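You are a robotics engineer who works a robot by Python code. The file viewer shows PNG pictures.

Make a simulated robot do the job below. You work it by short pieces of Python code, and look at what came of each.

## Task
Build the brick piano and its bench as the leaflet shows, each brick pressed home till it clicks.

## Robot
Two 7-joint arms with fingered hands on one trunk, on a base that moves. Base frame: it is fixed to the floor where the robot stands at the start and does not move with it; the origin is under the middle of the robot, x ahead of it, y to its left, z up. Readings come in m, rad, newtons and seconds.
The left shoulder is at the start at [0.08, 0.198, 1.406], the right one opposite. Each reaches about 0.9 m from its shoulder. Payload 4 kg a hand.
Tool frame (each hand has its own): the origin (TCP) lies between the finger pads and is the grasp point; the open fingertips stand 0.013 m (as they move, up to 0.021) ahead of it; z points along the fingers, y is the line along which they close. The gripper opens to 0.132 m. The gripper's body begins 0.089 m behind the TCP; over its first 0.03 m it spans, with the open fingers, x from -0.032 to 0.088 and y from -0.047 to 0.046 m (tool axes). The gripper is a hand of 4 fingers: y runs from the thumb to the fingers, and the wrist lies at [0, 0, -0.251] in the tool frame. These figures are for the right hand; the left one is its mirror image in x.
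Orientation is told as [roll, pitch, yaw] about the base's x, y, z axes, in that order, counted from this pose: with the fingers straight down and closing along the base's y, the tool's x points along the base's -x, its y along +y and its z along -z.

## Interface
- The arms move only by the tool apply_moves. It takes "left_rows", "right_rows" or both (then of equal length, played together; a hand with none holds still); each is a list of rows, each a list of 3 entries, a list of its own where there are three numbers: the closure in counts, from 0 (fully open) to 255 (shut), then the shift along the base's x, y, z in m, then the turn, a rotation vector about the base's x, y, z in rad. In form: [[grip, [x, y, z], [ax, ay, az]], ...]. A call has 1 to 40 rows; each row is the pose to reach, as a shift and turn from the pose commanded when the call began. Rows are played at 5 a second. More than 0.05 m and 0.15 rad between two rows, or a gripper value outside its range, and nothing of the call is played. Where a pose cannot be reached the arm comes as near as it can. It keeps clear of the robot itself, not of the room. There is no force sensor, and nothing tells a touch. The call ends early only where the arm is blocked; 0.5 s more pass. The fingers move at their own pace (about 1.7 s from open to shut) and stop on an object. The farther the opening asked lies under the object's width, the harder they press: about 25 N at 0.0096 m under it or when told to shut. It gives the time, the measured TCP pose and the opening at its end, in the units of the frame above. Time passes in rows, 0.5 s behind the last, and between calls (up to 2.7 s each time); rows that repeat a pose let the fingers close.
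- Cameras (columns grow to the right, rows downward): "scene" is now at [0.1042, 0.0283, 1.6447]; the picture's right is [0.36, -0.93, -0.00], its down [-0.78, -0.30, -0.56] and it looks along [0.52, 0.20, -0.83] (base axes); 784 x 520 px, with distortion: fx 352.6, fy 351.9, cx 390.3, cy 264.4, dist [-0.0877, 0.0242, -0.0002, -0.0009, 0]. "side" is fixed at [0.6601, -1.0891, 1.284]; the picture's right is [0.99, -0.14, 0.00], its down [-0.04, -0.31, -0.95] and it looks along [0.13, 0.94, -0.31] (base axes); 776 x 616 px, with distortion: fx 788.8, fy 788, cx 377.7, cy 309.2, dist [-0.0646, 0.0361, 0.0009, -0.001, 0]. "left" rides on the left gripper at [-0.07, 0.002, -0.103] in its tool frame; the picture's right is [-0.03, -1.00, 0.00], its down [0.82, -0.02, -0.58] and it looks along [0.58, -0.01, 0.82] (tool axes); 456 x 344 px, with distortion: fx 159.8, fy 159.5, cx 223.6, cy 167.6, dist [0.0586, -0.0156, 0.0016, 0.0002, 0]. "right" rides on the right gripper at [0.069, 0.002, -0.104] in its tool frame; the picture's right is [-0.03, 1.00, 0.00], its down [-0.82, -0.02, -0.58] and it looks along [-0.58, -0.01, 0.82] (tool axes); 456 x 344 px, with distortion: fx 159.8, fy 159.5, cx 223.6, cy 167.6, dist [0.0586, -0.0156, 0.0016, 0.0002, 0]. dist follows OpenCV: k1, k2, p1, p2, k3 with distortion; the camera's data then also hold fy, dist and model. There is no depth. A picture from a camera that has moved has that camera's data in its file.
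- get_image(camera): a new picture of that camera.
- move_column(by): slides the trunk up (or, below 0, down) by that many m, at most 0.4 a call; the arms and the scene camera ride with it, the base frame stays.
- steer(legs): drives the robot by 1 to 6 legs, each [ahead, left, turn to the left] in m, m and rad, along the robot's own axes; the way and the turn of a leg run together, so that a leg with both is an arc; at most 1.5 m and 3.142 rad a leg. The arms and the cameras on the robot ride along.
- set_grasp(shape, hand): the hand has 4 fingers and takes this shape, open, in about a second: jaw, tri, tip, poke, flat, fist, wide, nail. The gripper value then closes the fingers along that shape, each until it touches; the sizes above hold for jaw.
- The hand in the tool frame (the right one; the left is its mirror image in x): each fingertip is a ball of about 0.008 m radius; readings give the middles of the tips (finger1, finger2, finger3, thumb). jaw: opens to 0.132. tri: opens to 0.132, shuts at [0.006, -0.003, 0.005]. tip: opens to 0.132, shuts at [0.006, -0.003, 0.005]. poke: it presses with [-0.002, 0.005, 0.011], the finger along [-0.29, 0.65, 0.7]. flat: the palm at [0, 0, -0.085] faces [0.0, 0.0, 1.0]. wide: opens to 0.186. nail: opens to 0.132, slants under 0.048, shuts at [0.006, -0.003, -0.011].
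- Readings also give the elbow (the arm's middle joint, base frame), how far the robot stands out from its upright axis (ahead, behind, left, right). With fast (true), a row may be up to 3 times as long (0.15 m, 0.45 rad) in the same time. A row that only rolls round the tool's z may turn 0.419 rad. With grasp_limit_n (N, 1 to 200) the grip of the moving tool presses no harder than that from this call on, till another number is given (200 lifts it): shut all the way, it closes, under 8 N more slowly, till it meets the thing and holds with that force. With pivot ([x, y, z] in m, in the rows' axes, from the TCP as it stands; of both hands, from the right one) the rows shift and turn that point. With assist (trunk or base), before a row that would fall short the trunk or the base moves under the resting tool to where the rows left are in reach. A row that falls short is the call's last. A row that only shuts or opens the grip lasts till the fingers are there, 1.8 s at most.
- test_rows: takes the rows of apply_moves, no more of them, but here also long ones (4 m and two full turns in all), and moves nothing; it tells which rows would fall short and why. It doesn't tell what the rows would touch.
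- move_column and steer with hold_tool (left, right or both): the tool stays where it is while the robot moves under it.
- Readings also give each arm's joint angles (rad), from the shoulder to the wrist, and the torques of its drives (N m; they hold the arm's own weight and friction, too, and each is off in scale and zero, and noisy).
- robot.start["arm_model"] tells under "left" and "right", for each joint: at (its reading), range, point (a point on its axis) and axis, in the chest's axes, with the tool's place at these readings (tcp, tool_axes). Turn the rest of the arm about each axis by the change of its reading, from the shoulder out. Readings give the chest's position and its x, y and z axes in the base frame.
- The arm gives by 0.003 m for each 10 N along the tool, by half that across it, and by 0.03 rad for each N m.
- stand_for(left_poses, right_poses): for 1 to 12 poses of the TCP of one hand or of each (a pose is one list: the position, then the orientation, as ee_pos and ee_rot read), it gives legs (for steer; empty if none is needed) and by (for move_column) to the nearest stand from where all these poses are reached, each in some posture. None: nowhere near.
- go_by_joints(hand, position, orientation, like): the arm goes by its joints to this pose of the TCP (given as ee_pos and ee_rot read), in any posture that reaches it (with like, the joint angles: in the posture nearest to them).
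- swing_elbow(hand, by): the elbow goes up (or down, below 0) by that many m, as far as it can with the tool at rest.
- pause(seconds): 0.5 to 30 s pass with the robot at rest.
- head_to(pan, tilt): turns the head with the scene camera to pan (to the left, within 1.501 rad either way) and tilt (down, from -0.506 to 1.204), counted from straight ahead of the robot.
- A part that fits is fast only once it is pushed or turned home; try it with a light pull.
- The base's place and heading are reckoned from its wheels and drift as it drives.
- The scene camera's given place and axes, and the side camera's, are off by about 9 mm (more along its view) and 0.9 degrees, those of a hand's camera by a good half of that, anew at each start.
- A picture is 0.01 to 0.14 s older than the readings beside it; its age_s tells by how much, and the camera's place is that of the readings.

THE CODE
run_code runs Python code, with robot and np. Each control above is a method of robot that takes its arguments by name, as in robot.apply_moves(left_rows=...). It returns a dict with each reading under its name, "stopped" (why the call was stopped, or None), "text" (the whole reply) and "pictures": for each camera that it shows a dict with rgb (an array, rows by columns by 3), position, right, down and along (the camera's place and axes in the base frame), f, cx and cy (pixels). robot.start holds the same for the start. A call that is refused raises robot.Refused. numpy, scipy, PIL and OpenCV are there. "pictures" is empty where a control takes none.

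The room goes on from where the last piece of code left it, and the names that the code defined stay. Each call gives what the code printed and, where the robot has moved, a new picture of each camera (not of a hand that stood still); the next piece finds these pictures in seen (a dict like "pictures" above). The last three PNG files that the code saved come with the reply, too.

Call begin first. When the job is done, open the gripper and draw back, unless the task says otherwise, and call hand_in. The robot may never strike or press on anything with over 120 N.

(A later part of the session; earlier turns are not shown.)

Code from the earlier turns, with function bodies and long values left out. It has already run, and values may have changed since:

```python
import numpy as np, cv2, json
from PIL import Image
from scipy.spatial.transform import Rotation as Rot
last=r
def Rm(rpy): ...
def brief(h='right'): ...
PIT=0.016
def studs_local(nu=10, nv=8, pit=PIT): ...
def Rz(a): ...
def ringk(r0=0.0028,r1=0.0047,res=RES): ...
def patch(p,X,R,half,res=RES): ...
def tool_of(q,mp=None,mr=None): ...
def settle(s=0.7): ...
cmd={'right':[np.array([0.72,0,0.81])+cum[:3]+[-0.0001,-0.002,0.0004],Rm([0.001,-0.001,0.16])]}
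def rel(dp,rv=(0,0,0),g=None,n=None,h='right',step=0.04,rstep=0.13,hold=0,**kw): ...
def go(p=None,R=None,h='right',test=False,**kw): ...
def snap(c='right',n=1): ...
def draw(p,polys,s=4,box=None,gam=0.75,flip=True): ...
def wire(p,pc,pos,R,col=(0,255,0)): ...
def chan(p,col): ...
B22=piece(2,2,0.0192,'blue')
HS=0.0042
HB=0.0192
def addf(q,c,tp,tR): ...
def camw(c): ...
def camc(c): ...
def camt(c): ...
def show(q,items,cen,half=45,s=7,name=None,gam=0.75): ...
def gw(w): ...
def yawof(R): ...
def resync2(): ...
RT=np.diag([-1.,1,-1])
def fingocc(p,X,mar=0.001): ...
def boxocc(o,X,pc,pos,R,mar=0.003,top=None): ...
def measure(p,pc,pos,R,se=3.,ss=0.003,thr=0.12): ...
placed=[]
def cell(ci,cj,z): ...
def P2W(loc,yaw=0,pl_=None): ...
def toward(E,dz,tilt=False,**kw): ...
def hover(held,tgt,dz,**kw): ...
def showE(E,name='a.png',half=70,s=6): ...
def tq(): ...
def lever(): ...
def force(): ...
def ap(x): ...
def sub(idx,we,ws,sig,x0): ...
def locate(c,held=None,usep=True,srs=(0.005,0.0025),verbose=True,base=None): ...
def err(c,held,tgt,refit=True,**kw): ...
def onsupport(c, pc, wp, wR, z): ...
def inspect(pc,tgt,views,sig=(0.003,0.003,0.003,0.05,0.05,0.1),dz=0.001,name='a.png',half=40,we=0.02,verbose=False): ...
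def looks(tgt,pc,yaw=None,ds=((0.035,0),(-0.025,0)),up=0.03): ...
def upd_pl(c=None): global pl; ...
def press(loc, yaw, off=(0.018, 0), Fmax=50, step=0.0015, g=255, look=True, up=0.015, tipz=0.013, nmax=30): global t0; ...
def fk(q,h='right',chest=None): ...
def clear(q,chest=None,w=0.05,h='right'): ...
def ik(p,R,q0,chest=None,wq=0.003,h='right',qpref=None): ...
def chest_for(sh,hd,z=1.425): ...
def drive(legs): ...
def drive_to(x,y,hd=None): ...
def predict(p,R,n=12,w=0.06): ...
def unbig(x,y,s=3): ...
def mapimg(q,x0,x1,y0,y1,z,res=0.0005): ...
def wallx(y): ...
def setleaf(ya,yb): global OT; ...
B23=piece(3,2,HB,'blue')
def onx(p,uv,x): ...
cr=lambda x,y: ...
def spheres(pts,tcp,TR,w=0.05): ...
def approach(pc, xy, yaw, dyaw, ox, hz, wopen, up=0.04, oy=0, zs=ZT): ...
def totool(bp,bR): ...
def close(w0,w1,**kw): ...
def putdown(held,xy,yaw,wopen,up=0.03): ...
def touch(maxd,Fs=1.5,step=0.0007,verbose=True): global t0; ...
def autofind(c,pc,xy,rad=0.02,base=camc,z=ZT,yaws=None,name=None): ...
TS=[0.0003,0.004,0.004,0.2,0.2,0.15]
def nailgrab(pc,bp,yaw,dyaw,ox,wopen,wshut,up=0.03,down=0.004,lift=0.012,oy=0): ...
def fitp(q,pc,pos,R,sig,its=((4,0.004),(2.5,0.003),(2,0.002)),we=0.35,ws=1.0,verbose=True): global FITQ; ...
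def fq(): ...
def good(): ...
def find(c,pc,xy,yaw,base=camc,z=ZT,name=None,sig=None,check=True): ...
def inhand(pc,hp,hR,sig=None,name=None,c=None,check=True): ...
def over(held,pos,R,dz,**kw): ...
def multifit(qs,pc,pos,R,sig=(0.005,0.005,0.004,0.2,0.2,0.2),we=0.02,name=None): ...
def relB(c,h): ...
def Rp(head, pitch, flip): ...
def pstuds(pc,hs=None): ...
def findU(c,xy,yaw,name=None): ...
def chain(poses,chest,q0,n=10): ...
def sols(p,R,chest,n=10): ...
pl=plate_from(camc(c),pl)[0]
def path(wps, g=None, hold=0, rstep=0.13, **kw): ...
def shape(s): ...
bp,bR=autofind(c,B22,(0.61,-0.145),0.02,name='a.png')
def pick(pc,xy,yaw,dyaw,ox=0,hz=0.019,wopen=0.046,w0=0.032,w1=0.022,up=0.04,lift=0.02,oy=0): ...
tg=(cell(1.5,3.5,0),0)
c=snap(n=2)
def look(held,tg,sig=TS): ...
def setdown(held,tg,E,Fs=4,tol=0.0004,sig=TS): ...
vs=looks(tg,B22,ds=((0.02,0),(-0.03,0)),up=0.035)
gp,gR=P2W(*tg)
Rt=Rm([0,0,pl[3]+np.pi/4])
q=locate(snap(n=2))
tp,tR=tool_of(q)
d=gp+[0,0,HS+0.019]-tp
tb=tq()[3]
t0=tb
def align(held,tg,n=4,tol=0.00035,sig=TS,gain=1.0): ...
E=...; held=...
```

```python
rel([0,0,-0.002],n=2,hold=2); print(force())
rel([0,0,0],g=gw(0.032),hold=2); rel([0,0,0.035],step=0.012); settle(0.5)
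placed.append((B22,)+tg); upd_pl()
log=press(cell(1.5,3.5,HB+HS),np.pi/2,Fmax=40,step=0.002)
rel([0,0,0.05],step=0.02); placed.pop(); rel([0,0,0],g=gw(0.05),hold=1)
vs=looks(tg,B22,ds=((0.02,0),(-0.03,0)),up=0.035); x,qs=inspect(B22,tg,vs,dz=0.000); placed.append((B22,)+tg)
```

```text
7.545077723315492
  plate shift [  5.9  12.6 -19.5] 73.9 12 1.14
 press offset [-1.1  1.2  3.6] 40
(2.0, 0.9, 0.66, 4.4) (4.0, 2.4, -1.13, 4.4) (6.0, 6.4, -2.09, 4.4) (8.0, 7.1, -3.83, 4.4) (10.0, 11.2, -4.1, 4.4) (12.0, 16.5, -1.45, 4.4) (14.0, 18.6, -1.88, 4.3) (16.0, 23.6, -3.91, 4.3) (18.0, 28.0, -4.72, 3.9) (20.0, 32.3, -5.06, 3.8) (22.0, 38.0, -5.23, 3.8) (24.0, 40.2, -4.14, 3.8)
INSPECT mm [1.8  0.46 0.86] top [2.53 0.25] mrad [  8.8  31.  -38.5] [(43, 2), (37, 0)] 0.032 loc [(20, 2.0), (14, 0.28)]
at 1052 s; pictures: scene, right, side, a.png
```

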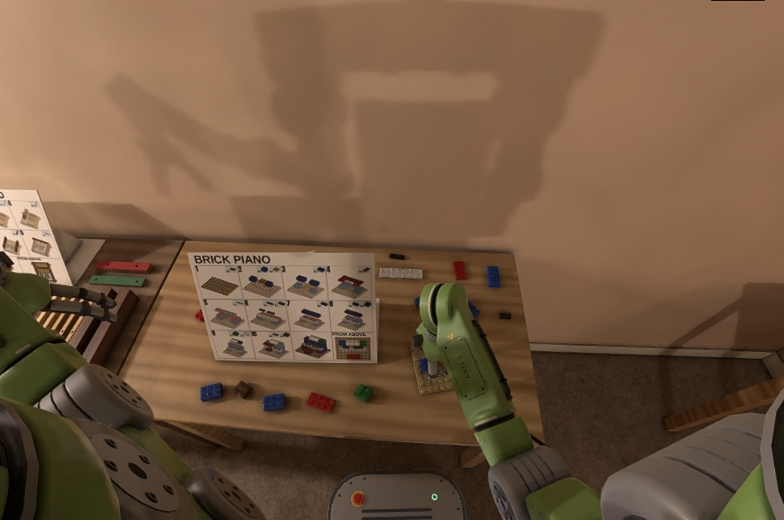

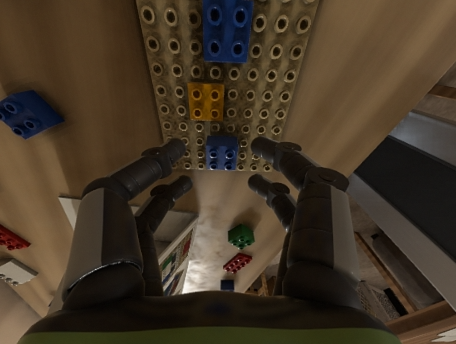

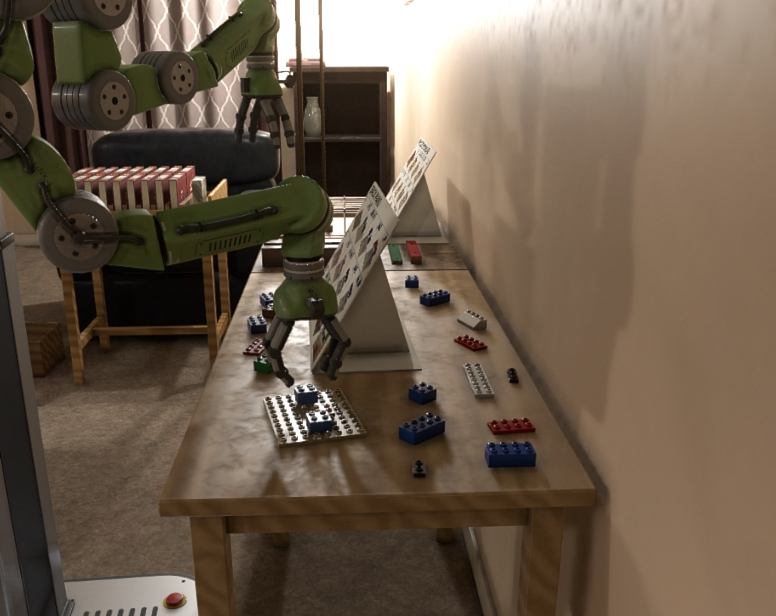

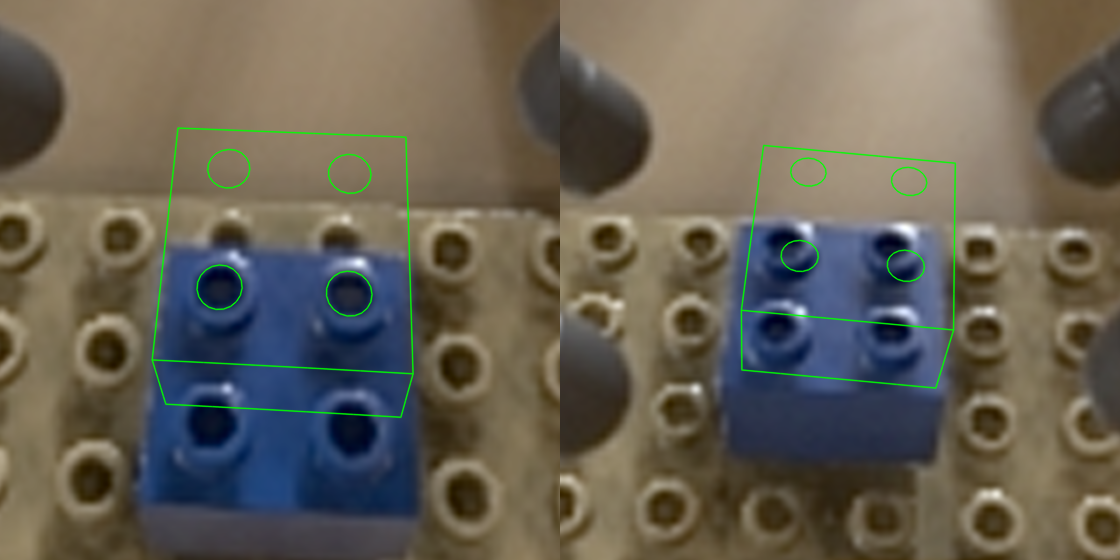

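```python
def relocate(c,pl0=None,rad=0.024,dy=0.15,name=None):
    global pl
    pl0=pl.copy() if pl0 is None else np.array(pl0,float); q=camc(c); res=0.0004; half=0.135
    maps={}
    def mp(col,z):
        k=(col,round(z,4))
        if k not in maps:
            a,_=patch(chan(q,col),np.array([pl0[0],pl0[1],z]),np.eye(3),half,res)
            maps[k]=np.minimum(cv2.filter2D(np.log(np.clip(a.mean(2),0,None)+8).astype(np.float32),-1,ringk(res=res)),0.4)
        return maps[k]
    # visible-from-above studs in plate frame
    S=[(s+[0,0,HS],'tan') for s in studs_local()]
    for pc,l,y in placed:
        Ry=Rz(y); S=[(s,cl) for s,cl in S if not(abs((Ry.T@(s-l))[0])<pc['nx']*PIT/2 and abs((Ry.T@(s-l))[1])<pc['ny']*PIT/2 and s[2]<l[2]+pc['h'])]
        S+=[(l+Ry@s,pc['col']) for s in pstuds(pc)]
    k=int(rad/res); best=(-9,)
    for yw in pl0[3]+np.arange(-dy,dy,0.008):
        sc=0
        for s,cl in S:
            if cl=='black': continue
            m=mp(cl,pl0[2]-HS+s[2]); n=m.shape[0]//2; w=Rz(yw)@s; i,j=int(round(w[0]/res)),int(round(w[1]/res)); sc=sc+m[n+j-k:n+j+k+1,n+i-k:n+i+k+1]
        j,i=np.unravel_index(np.argmax(sc),sc.shape)
        if sc[j,i]>best[0]: best=(sc[j,i],pl0[0]+(i-k)*res,pl0[1]+(j-k)*res,yw)
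    old=pl.copy(); pl=np.array([best[1],best[2],pl0[2],best[3]]); print('  relocate score',round(float(best[0]/len(S)),3),np.round(pl,4))
    upd_pl(c)
    if name:
        q=locate(c,verbose=False); Image.fromarray(draw(q,sum([wire(q,pc,*P2W(l,y)) for pc,l,y in placed],[])+[(w+0.0028*np.c_[np.cos(np.linspace(0,6.3,12)),np.sin(np.linspace(0,6.3,12)),np.zeros(12)],(255,0,255)) for w in q['X']],3)).save(name)
def upd_pl(c=None):
    global pl
    c=c or snap(n=2); q=locate(c,verbose=False); tp,tR=tool_of(q)
    dy=Rot.from_matrix(c['cR']@tR.T).as_rotvec()[2]; new=c['cp']+Rz(dy)@(pl[:3]-tp)
    print('  plate shift',np.round((new-pl[:3])*1000,1),round(dy*1000,1),len(q['X']),round(float(q['rms']),2))
    if len(q['X'])<16 or q['rms']>0.35 or abs(new[2]-pl[2])>0.004: raise RuntimeError('baseplate fit poor')
    pl=np.r_[new[:2],pl[2],pl[3]+dy]
go([0.735,0.0,0.86],[0,0,0.15],g=gw(0.09),hold=2); resync2()
c=snap(n=2); relocate(c,[0.703,-0.006,0.7708,0.14],name='a.png'); print(pl)
```

```text
resync [-0.8  0.1  0.1] [-7.8  4.9  6. ]
  relocate score 0.38 [ 0.7066 -0.0112  0.7708  0.142 ]
  plate shift [-0.5 -0.  -0.1] 1.1 64 0.12
[ 0.7061 -0.0112  0.7708  0.1431]
at 1056 s; pictures: scene, right, side, a.png
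```

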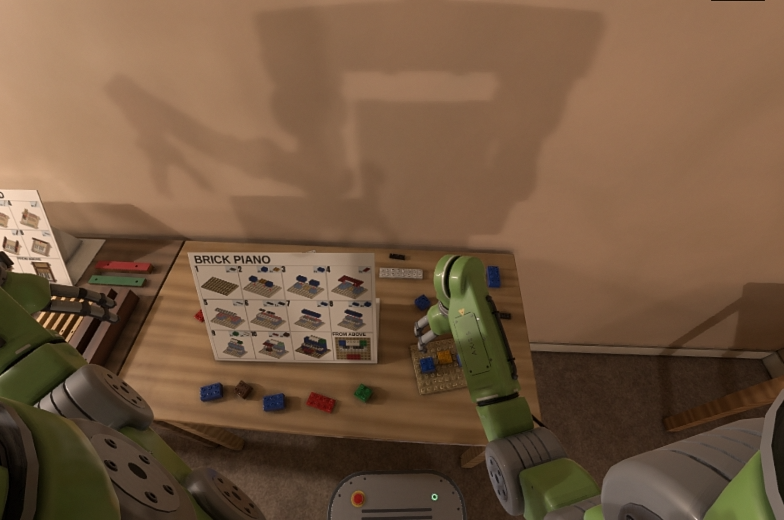

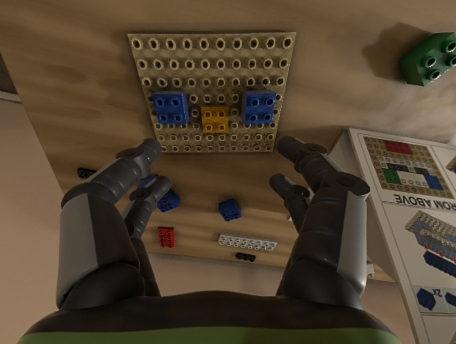

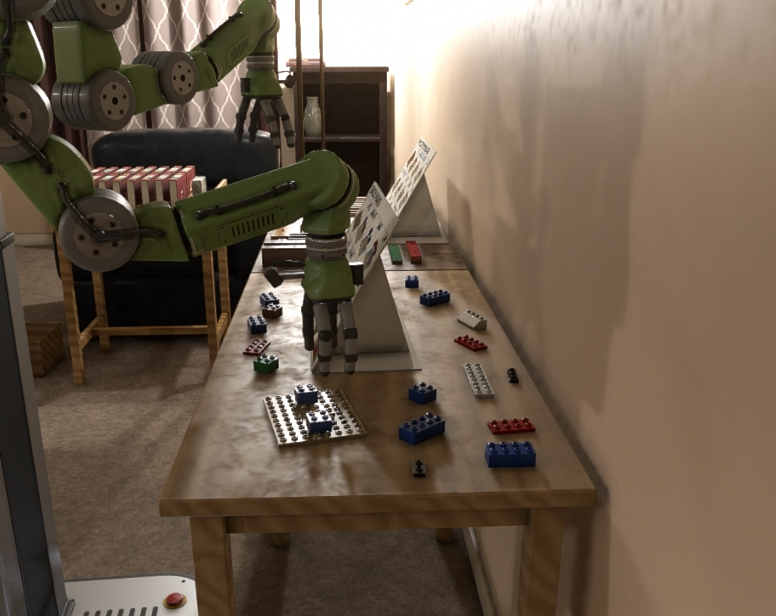

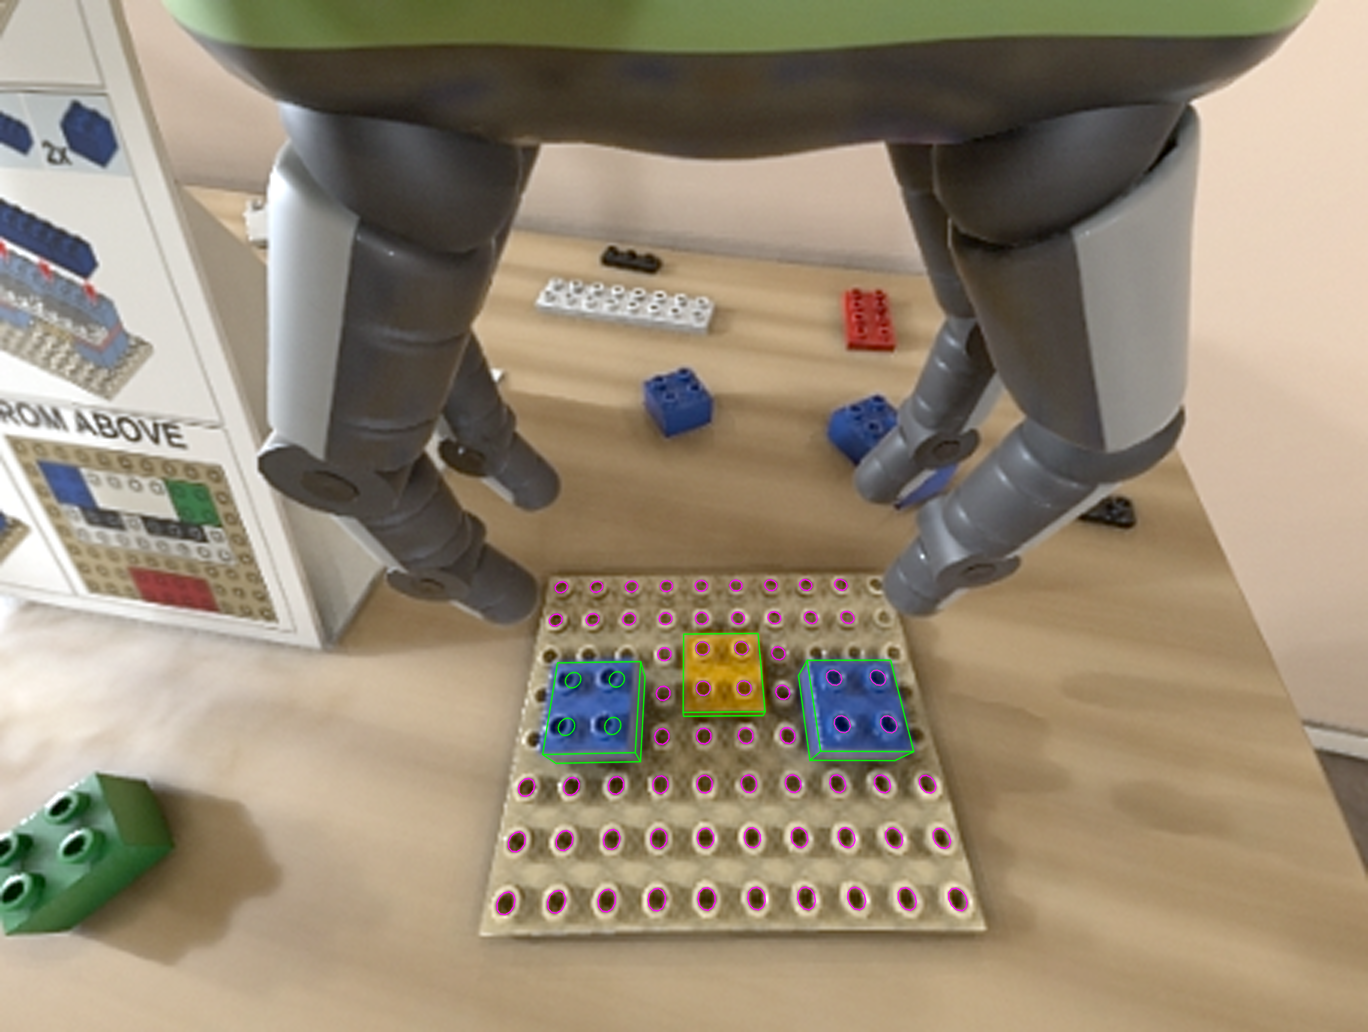

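```python
def check(pc,tg,dz=0,yaw=None,up=0.035,ds=((0.02,0),(-0.03,0)),name='a.png',half=40):
    idx=[i for i,p in enumerate(placed) if np.allclose(p[1],tg[0])]; keep=[placed.pop(i) for i in idx[::-1]]
    try:
        vs=looks(tg,pc,yaw=yaw,ds=ds,up=up); return inspect(pc,tg,vs,dz=dz,name=name,half=half)[0]
    finally:
        for i,k in zip(idx,keep[::-1]): placed.insert(i,k)
rel([0,0,0],g=gw(0.05))
x=check(B22,tg,0.001,yaw=pl[3]+np.pi/2,name='b.png')
rel([0,0,0],g=255,hold=2)
log=press(cell(1.5,3.5,HB+HS),np.pi/2,Fmax=40,step=0.002)
rel([0,0,0.05],step=0.02); rel([0,0,0],g=gw(0.05),hold=1)
x=check(B22,tg)
```

```text
INSPECT mm [-0.28  0.53  1.65] top [0.02 2.95] mrad [-103.5   12.8    1.7] [(87, 4), (64, 4)] 0.04 loc [(43, 0.12), (56, 0.11)]
 press offset [-0.2 -0.4  3.5] 39
(2.0, 4.7, 2.37, 4.7) (4.0, 6.9, 1.67, 4.7) (6.0, 8.7, -0.11, 4.7) (8.0, 12.1, -0.31, 4.7) (10.0, 15.4, -0.98, 4.7) (12.0, 18.8, -1.24, 4.6) (14.0, 23.0, -1.43, 4.2) (16.0, 27.3, -1.73, 4.2) (18.0, 33.4, -1.91, 4.2) (20.0, 37.8, -2.22, 3.2) (22.0, 39.8, -2.41, 3.2) (24.0, 45.3, -2.64, 2.9)
INSPECT mm [-0.3   0.29  0.2 ] top [ 0.   -0.08] mrad [15.8 13.   6. ] [(91, 4), (68, 4)] 0.024 loc [(43, 0.13), (55, 0.11)]
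at 1085 s; pictures: scene, right, side, b.png, a.png
```

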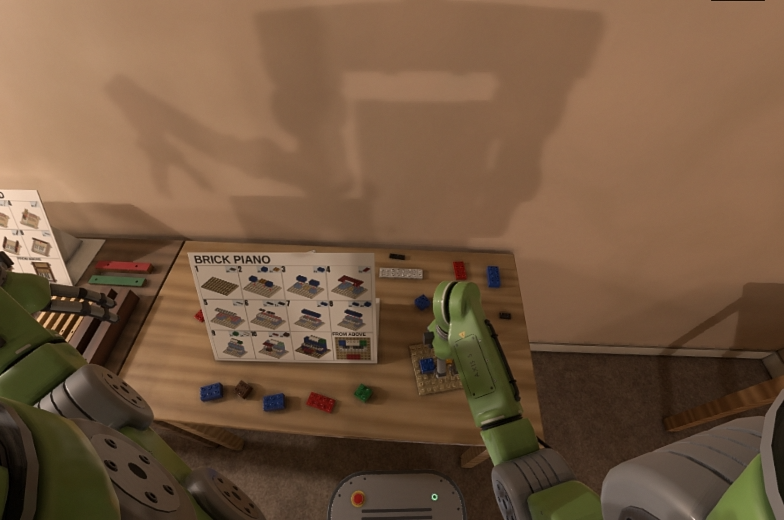

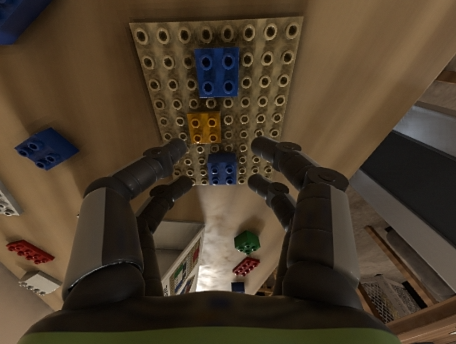

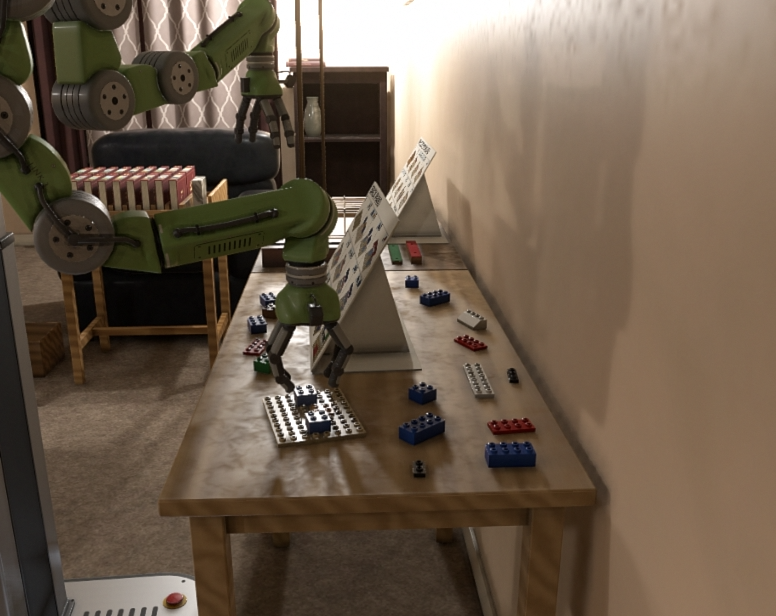

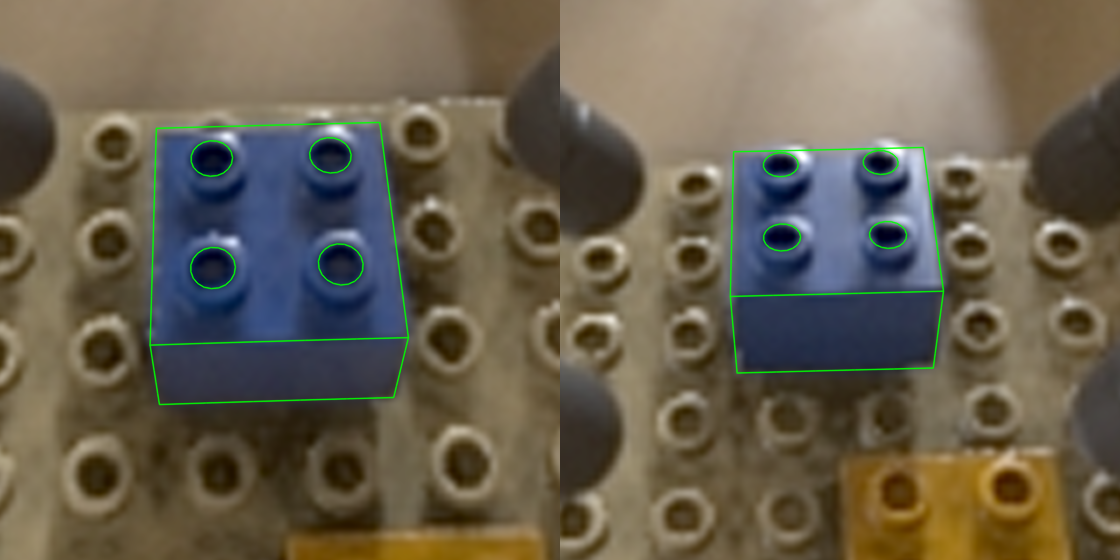

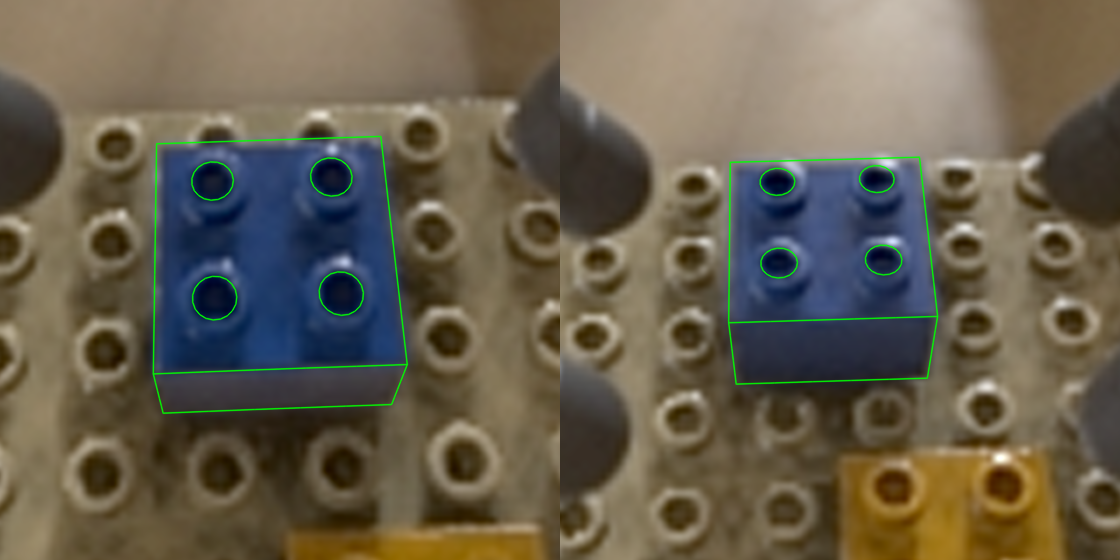

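```python
def insert(held,tg,Fend=7,sig=TS,start=0.002,zin=0.0039,nmax=12,step=0.001):
    global t0
    held,E=look(held,tg,sig)
    for i in range(3):
        toward(E,HS+start,step=0.008,hold=1); settle(0.5); held,E=look(held,tg,sig)
        if np.linalg.norm(E['e'][:2])<0.0004 and abs(E['er'][2])<0.008: break
    t0=tq()[3]; F=0
    for i in range(nmax):
        a=-E['er'][2] if abs(E['er'][2])>0.004 else 0; dd=E['gp']+Rz(a)@(E['tp']-E['wp'])-E['tp']; e=np.linalg.norm(E['e'][:2])
        inn=E['e'][2]<zin and F>1.5
        if inn: dd*=0; a=0
        elif e<0.0002: dd*=0.5
        dz=-step if (inn or F<1.5 or (e<0.0004 and abs(E['er'][2])<0.01)) else 0
        rel([0.8*dd[0],0.8*dd[1],dz],[0,0,0.8*a],hold=1); settle(0.5); F=force(); held,E=look(held,tg,sig); print('     F',round(F,1))
        if F>Fend: break
    return held,E
import io,contextlib
def look(held,tg,sig=TS):
    c=snap(n=2)
    with contextlib.redirect_stdout(io.StringIO()):
        held=inhand(*held,sig=sig,c=c); s=fq(); E=err(c,held,tg,refit=False)
    q=E['q']; print('  e',np.round(E['e']*1000,2),'r',np.round(E['er']*1000),'hp',np.round(held[1]*1000,1),s,'| n',len(q['X']),round(float(q['rms']),2),'t-c',np.round((E['tp']-c['cp'])*1000,1))
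    if len(q['X'])<10 or q['rms']>0.4: showE(E,'bad.png'); raise RuntimeError('baseplate fit poor')
    return held,E
go([0.66,0.0,0.86],[0,0,0.17],g=gw(0.062)); drive_to(0.287,0.50); brief()
go([0.66,0.414,0.84],[0,0,0.17]); resync2()
bp,bR=autofind(snap(n=2),B23,(0.621,0.414),0.02)
print(yawof(bR))
```

```text
base [0.2852, 0.5032, 0.0] R [0.6607, 0.3847, 0.8601] L [0.644, 1.0633, 1.1056]
right [0.6607, 0.3847, 0.8601] [0.002, -0.004, 0.165] w 0.0611 q [-0.257, -0.372, 0.51, 1.702, 2.29, 2.318, 0.808] base [0.2852, 0.5032, 0.0] t 1092.3
resync [ 0.8 -0.6 -0.7] [ 2.5 -2.6  3. ]
  auto score 0.45
  found [0.6183 0.4086 0.76  ] -1.3959 studs 6/6 rms 0.05
-1.3958658424999364
at 1094 s; pictures: scene, right, left, side
```

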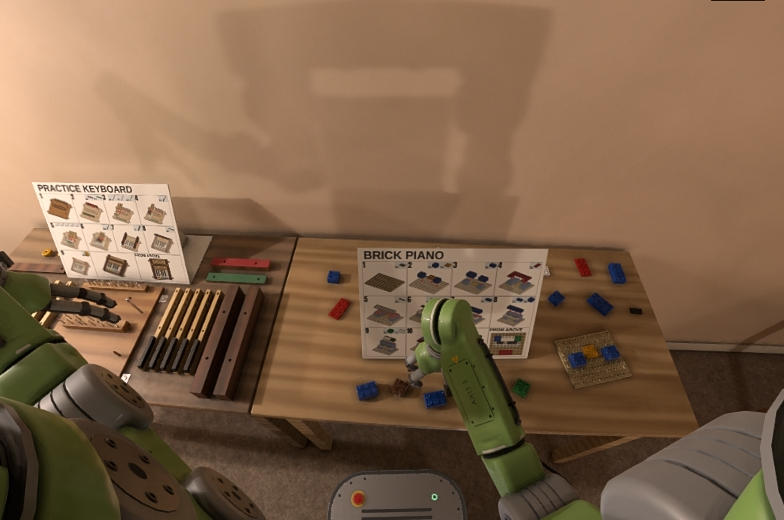

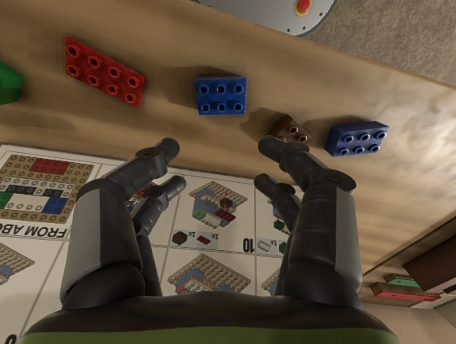

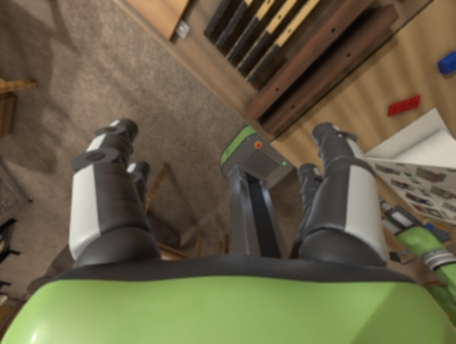

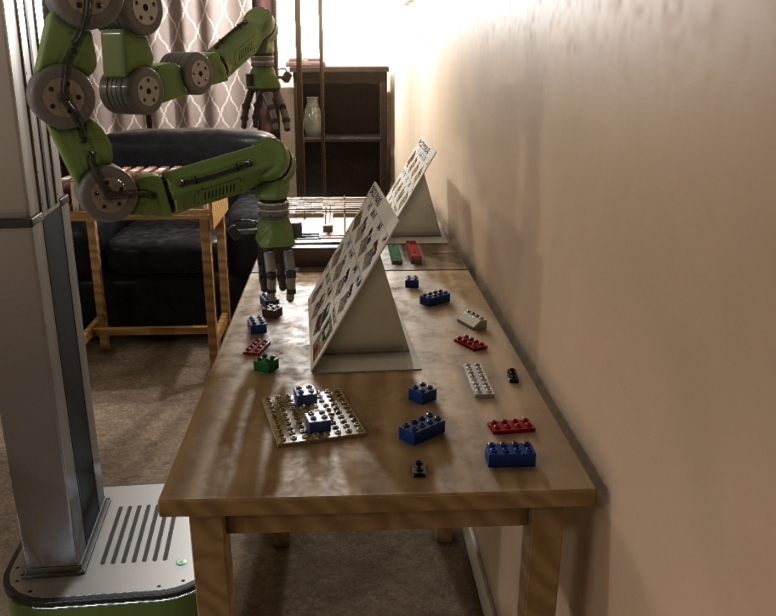

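```python
held=pick(B23,bp,yawof(bR),np.pi/2,ox=0.018,hz=0.022,wopen=0.057,w0=0.048,w1=0.039)
settle(2); held=inhand(*held,sig=TS); print(snap()['tips'])
```

```text
resync [-1.4  1.2  1.2] [ 1.6  2.3 -1.9]
  found [0.6178 0.4096 0.76  ] -1.3974 studs 6/6 rms 0.08
  found [0.6185 0.4095 0.76  ] -1.3902 studs 6/6 rms 0.25
  inhand [17.98  0.6  22.  ] [    0.     -0.  -1571.6] w 0.0564 studs 6/6 rms 0.24 t 1098.9
  inhand [17.11  0.74 21.34] [   61.1   -29.  -1568.2] w 0.0389 studs 6/6 rms 0.10 t 1103.2
  inhand [17.25  0.77 21.23] [   69.9   -18.2 -1562.9] w 0.0386 studs 6/6 rms 0.07 t 1105.2
[[ 0.0186  0.0301  0.0048]
 [-0.0184  0.0207  0.0038]
 [-0.0176 -0.0211  0.0043]
 [ 0.0183 -0.0303  0.0057]]
at 1105 s; pictures: scene, right, side, a.png
```

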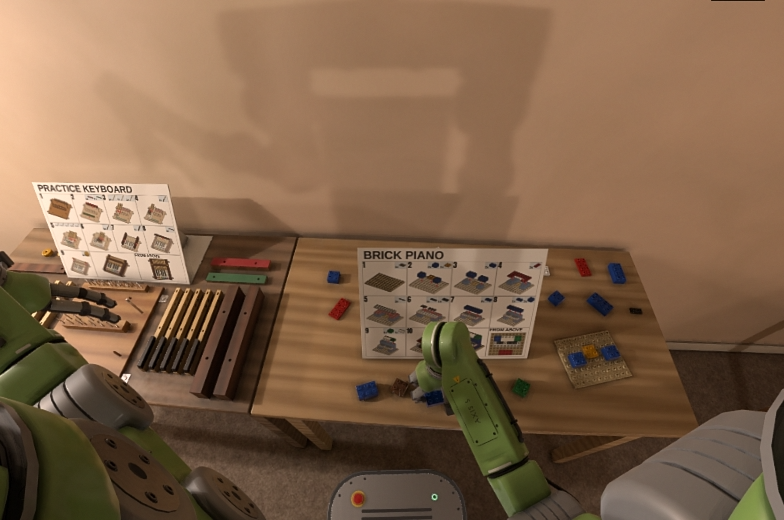

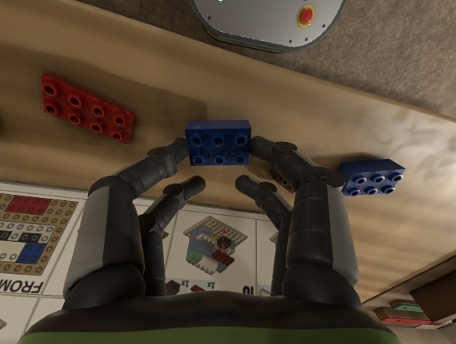

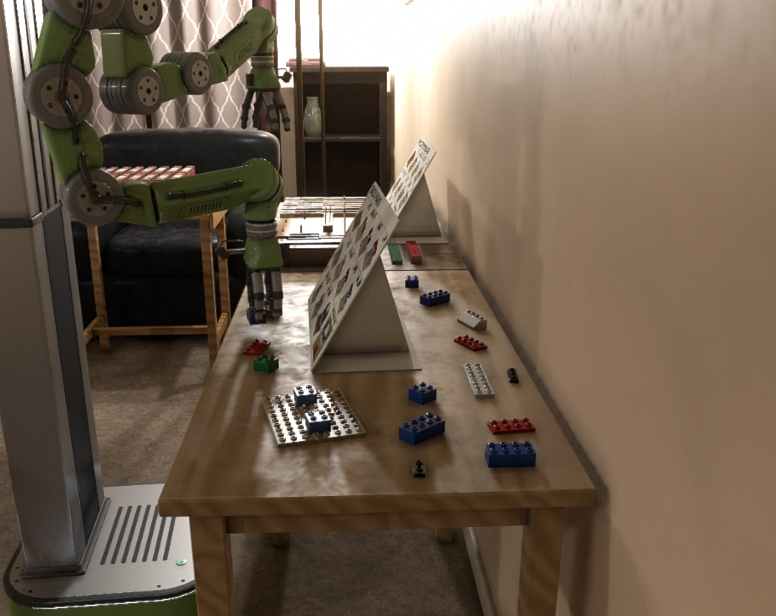

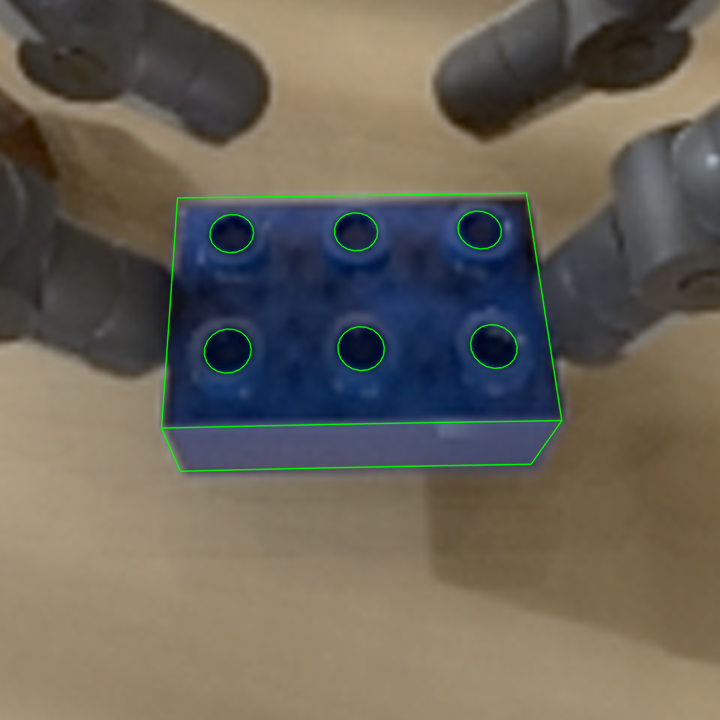

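```python
c=snap(n=4); q=camt(c)
for we in (0.02,0.1,0.3):
    hp,hR=fitp(q,B23,held[1],held[2],[0.002,0.004,0.004,0.2,0.2,0.15],we=we); print(we,np.round(hp*1000,2),np.round(Rot.from_matrix(RT@hR).as_rotvec()*1000,1),fq())
hp,hR=fitp(q,B23,held[1],RT@Rz(-np.pi/2),[0.002,0.004,0.004,1e-4,1e-4,0.15],we=0.02); print('level',np.round(hp*1000,2),fq())
Image.fromarray(np.hstack([show(q,[held],held[1],45,8),show(q,[(B23,hp,hR)],held[1],45,8)])).save('a.png')
```

```text
0.02 [17.27  0.83 21.21] [   71.7   -15.9 -1561.8] studs 6/6 rms 0.07
0.1 [17.66  0.78 21.43] [   55.5    -1.6 -1564. ] studs 6/6 rms 0.12
0.3 [17.31  0.8  22.53] [   54.9     9.7 -1571.5] studs 6/6 rms 0.30
level [18.66  0.07 21.09] studs 6/6 rms 0.24
at 1105 s; pictures: a.png
```

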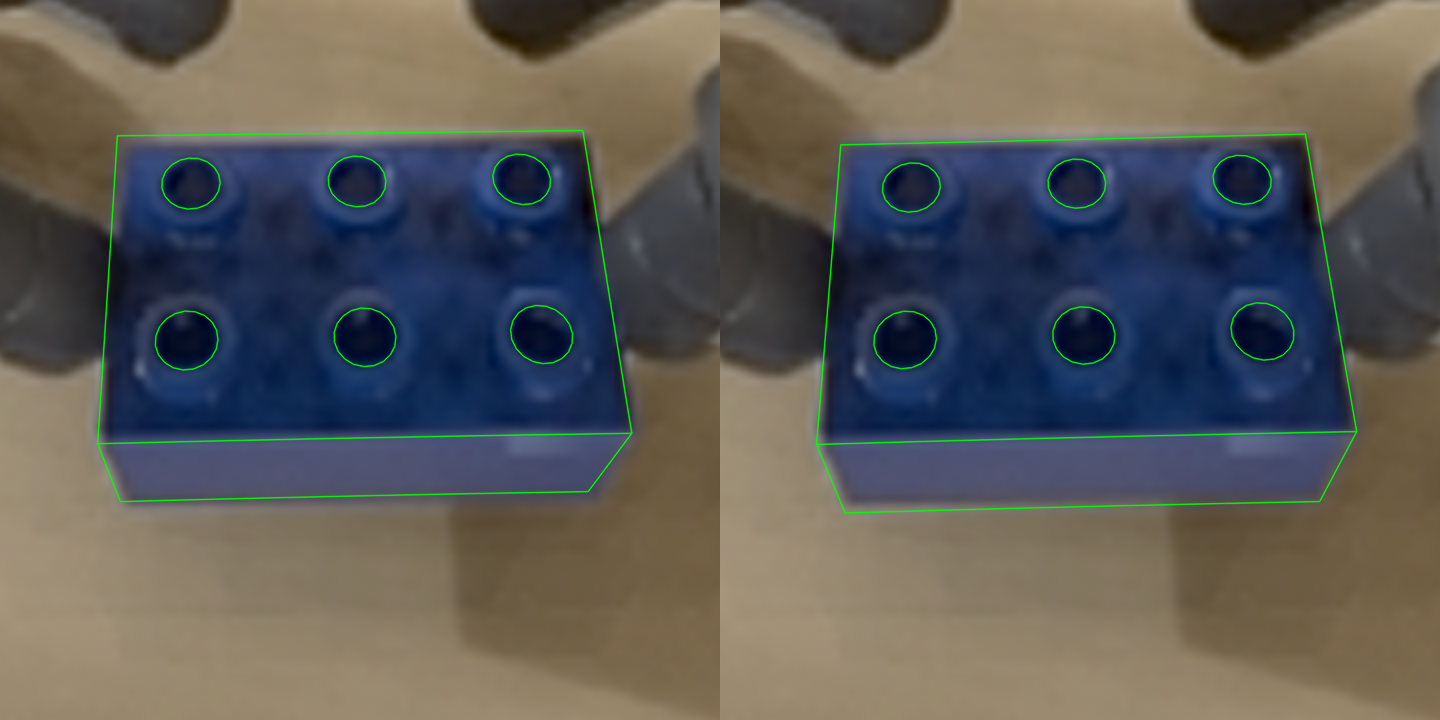

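```python
TB=[0.0006,0.004,0.004,0.015,0.02,0.15]
def inhand(pc,hp,hR,sig=None,name=None,c=None,check=True,we=0.05):
    c=c or snap(n=2); q=camt(c); hp,hR=fitp(q,pc,hp,hR,sig or [0.004,0.004,1e-5,1e-4,1e-4,0.15],we=we)
    print('  inhand',np.round(hp*1000,2),np.round(Rot.from_matrix(RT@hR).as_rotvec()*1000,1),'w',c['w'],fq(),'t',last['t'])
    if name or not good(): show(q,[(pc,hp,hR)],hp,60,6,name or 'bad.png')
    if check and not good(): raise RuntimeError('poor in-hand fit')
    return (pc,hp,hR)
def level(h): return (h[0],h[1].copy(),RT@Rz(yawof(RT@h[2])))
def look(held,tg,sig=TB):
    c=snap(n=2)
    with contextlib.redirect_stdout(io.StringIO()):
        h=level(held); h[1][0]=HX[0] if HX[0] is not None else h[1][0]
        held=inhand(*h,sig=sig,c=c); s=fq(); E=err(c,held,tg,refit=False)
    q=E['q']; print('  e',np.round(E['e']*1000,2),'r',np.round(E['er']*1000),'hp',np.round(held[1]*1000,1),s,'| n',len(q['X']),round(float(q['rms']),2),'t-c',np.round((E['tp']-c['cp'])*1000,1))
    if len(q['X'])<10 or q['rms']>0.4: showE(E,'bad.png'); raise RuntimeError('baseplate fit poor')
    return held,E
HX=[0.018]
held=level((B23,np.array([0.018,0.0001,0.0213]),held[2]))
def home(z=0.86,yaw=0.15,name=None,by=0.12,bx=0.287):
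    p=cmd['right'][0]; go([p[0],p[1],max(p[2],0.83)],step=0.02)
    x0,y0,_=last['robot x, y, heading']
    if abs(y0-by)>0.02 or abs(x0-bx)>0.02: go([x0+0.375,y0-0.11,z],[0,0,yaw]); drive_to(bx,by,0)
    go([0.75,pl[1],z],[0,0,yaw]); resync2(); relocate(snap(n=2),name=name)
home(name='a.png')
tg=(cell(2,5.5,0),-np.pi/2)
hover(held,tg,0.04); hover(held,tg,0.028,step=0.012); settle(0.6); held,E=look(held,tg); showE(E,'b.png')
```

```text
base [0.2861, 0.1207, 0.0] R [0.6603, 0.0076, 0.8586] L [0.6439, 0.6777, 1.1076]
resync [ 1.7 -0.7 -0.5] [-0.4  3.   1. ]
  relocate score 0.336 [ 0.7069 -0.0108  0.7708  0.1371]
  plate shift [-0.5  0.1 -0. ] 7.6 55 0.12
  e [-0.75  0.35 28.26] r [ 15. -21.   8.] hp [18.3  0.4 20.9] studs 6/6 rms 0.06 | n 43 0.17 t-c [-0.5  0.1 -0.2]
at 1115 s; pictures: scene, right, left, side, a.png, b.png
```

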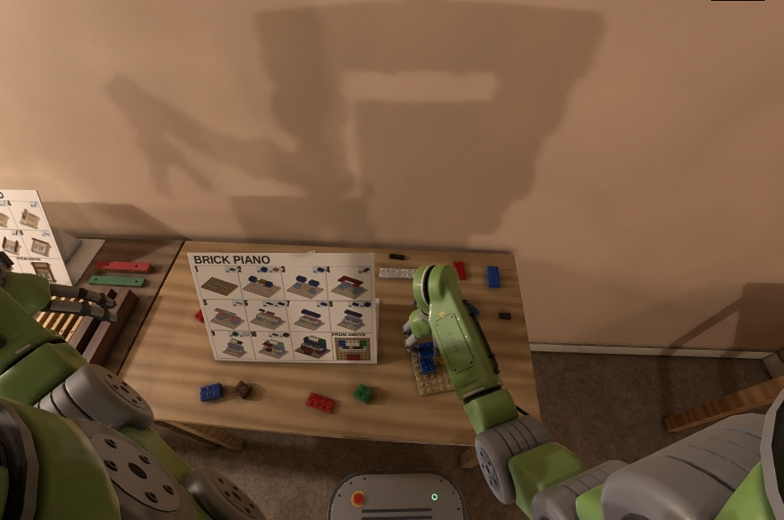

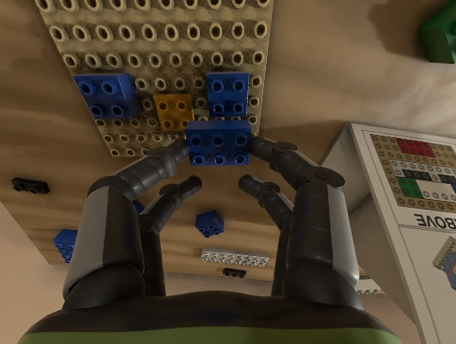

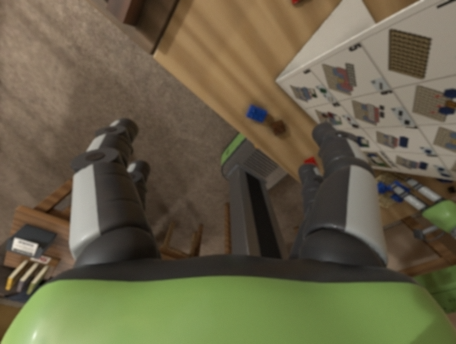

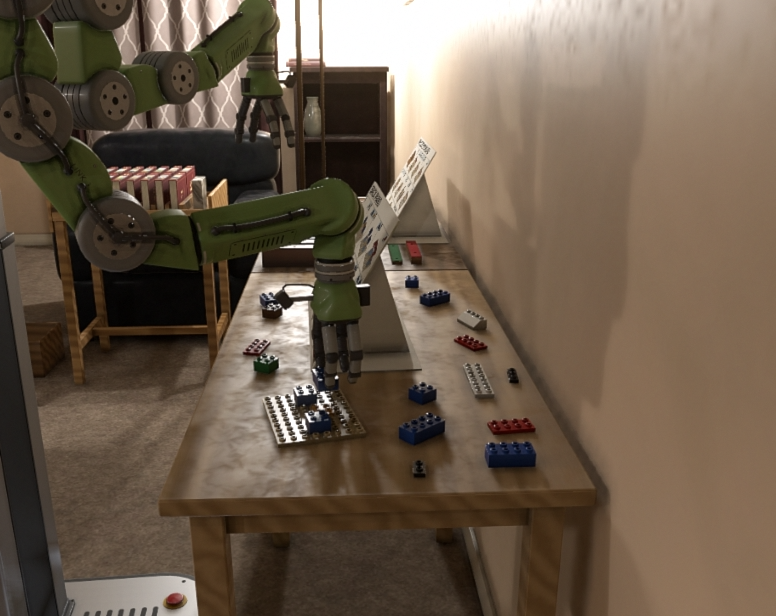

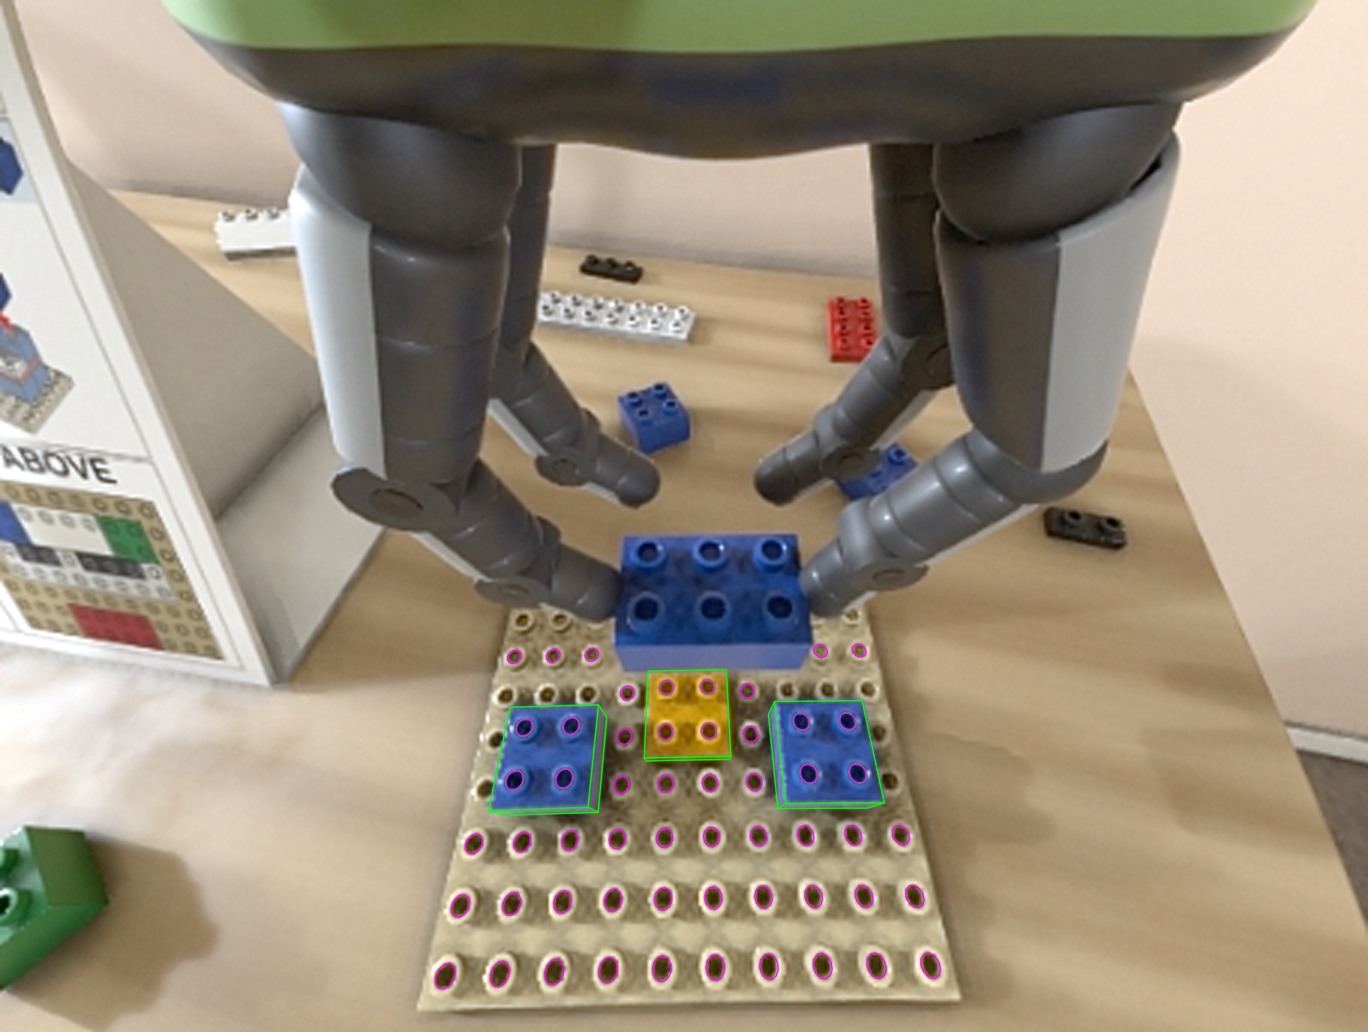

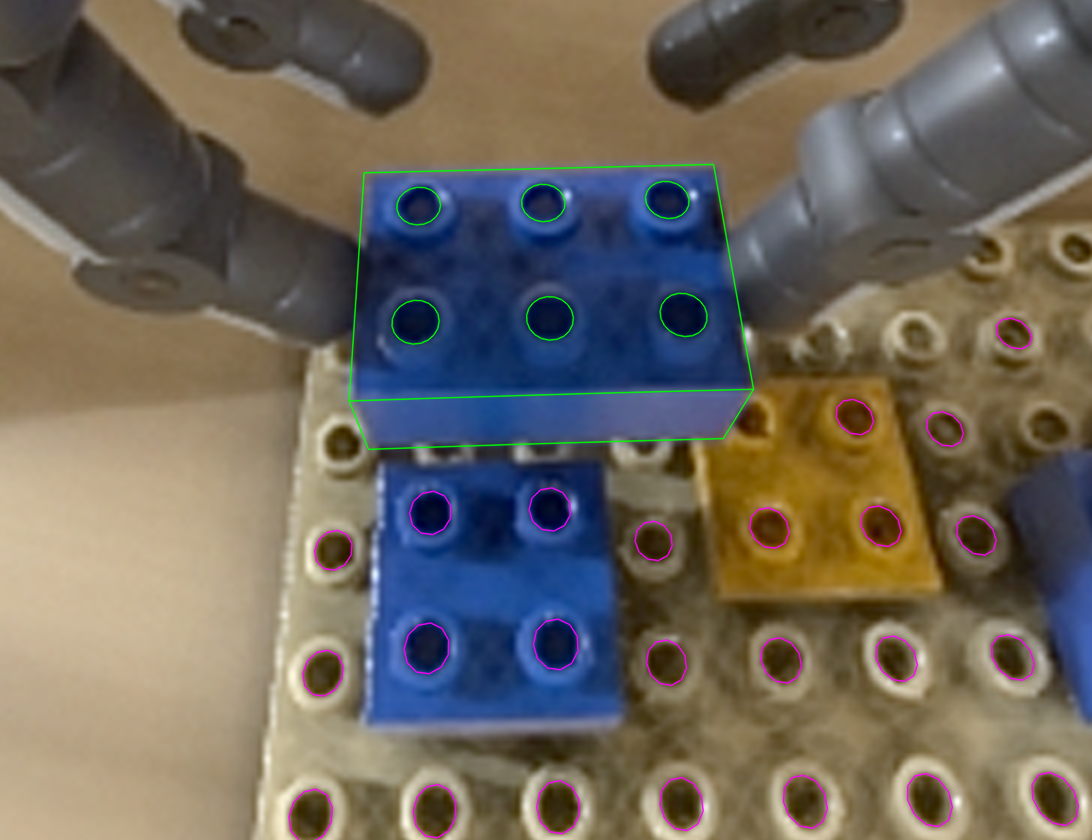

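```python
def moveto(E,loc,**kw):
    a=-E['er'][2]; dd=E['gp']+Rz(pl[3])@np.array(loc)+Rz(a)@(E['tp']-E['wp'])-E['tp']; return rel(dd,[0,0,a],**kw)
def insert(held,tg,off=(0,0),Fend=7,sig=TB,start=0.0015,zin=0.0039,nmax=12,step=0.001,E=None):
    global t0
    if E is None: held,E=look(held,tg,sig)
    if off!=(0,0):
        moveto(E,[off[0],off[1],E['e'][2]],hold=1); t0=tq()[3]; rel([0,0,HS+start-E['e'][2]],step=0.006,hold=1); settle(0.5); print('     F',round(force(),1)); held,E=look(held,tg,sig)
    for i in range(3):
        moveto(E,[0,0,HS+start],step=0.006,hold=1); settle(0.5); held,E=look(held,tg,sig)
        if np.linalg.norm(E['e'][:2])<0.0004 and abs(E['er'][2])<0.008: break
    t0=tq()[3]; F=0
    for i in range(nmax):
        a=-E['er'][2] if abs(E['er'][2])>0.004 else 0; dd=E['gp']+Rz(a)@(E['tp']-E['wp'])-E['tp']; e=np.linalg.norm(E['e'][:2])
        inn=E['e'][2]<zin and F>1.5
        if inn: dd*=0; a=0
        elif e<0.0002: dd*=0.5
        dz=-step if (inn or F<1.5 or (e<0.0004 and abs(E['er'][2])<0.01)) else 0
        rel([0.8*dd[0],0.8*dd[1],dz],[0,0,0.8*a],hold=1); settle(0.5); F=force(); print('   F %4.1f'%F,end=''); held,E=look(held,tg,sig)
        if F>Fend: break
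    return held,E
held,E=insert(held,tg,off=(0.002,0.0015),E=E); showE(E,'b.png')
```

```text
F 0.8
  e [1.58 2.06 5.19] r [23. -6.  3.] hp [18.6  0.6 21.1] studs 6/6 rms 0.16 | n 38 0.23 t-c [-0.6  0.4 -0.5]
  e [0.1  0.42 6.  ] r [ 15.  -8. -11.] hp [18.6  0.8 20.7] studs 6/6 rms 0.10 | n 41 0.22 t-c [-0.5  0.6 -0.5]
  e [-0.03  0.19  5.26] r [ 29. -11.   4.] hp [18.6  0.8 20.9] studs 6/6 rms 0.10 | n 43 0.22 t-c [-0.6  0.7 -0.8]
   F -0.5  e [ 0.05 -0.02  4.46] r [ 14. -18.   1.] hp [18.3  0.6 21. ] studs 6/6 rms 0.07 | n 43 0.22 t-c [-0.8  0.8 -0.5]
   F  0.2  e [0.1  0.28 4.08] r [ 24. -27.   4.] hp [18.2  0.8 21. ] studs 6/6 rms 0.12 | n 43 0.23 t-c [-0.8  0.9  0.1]
   F  3.0  e [0.16 0.32 3.67] r [ 20. -23.  13.] hp [18.   0.7 20.5] studs 6/6 rms 0.07 | n 42 0.22 t-c [-0.9  1.3  0.2]
   F  4.7  e [0.   0.46 3.74] r [ 21. -18.  17.] hp [18.2  0.9 20.1] studs 6/6 rms 0.07 | n 40 0.23 t-c [-0.9  1.3  0.8]
   F  7.4  e [-0.09  0.5   3.76] r [ 21. -10.  17.] hp [18.4  1.  20. ] studs 6/6 rms 0.05 | n 40 0.22 t-c [-0.8  1.3  1.7]
at 1128 s; pictures: scene, right, side, b.png
```

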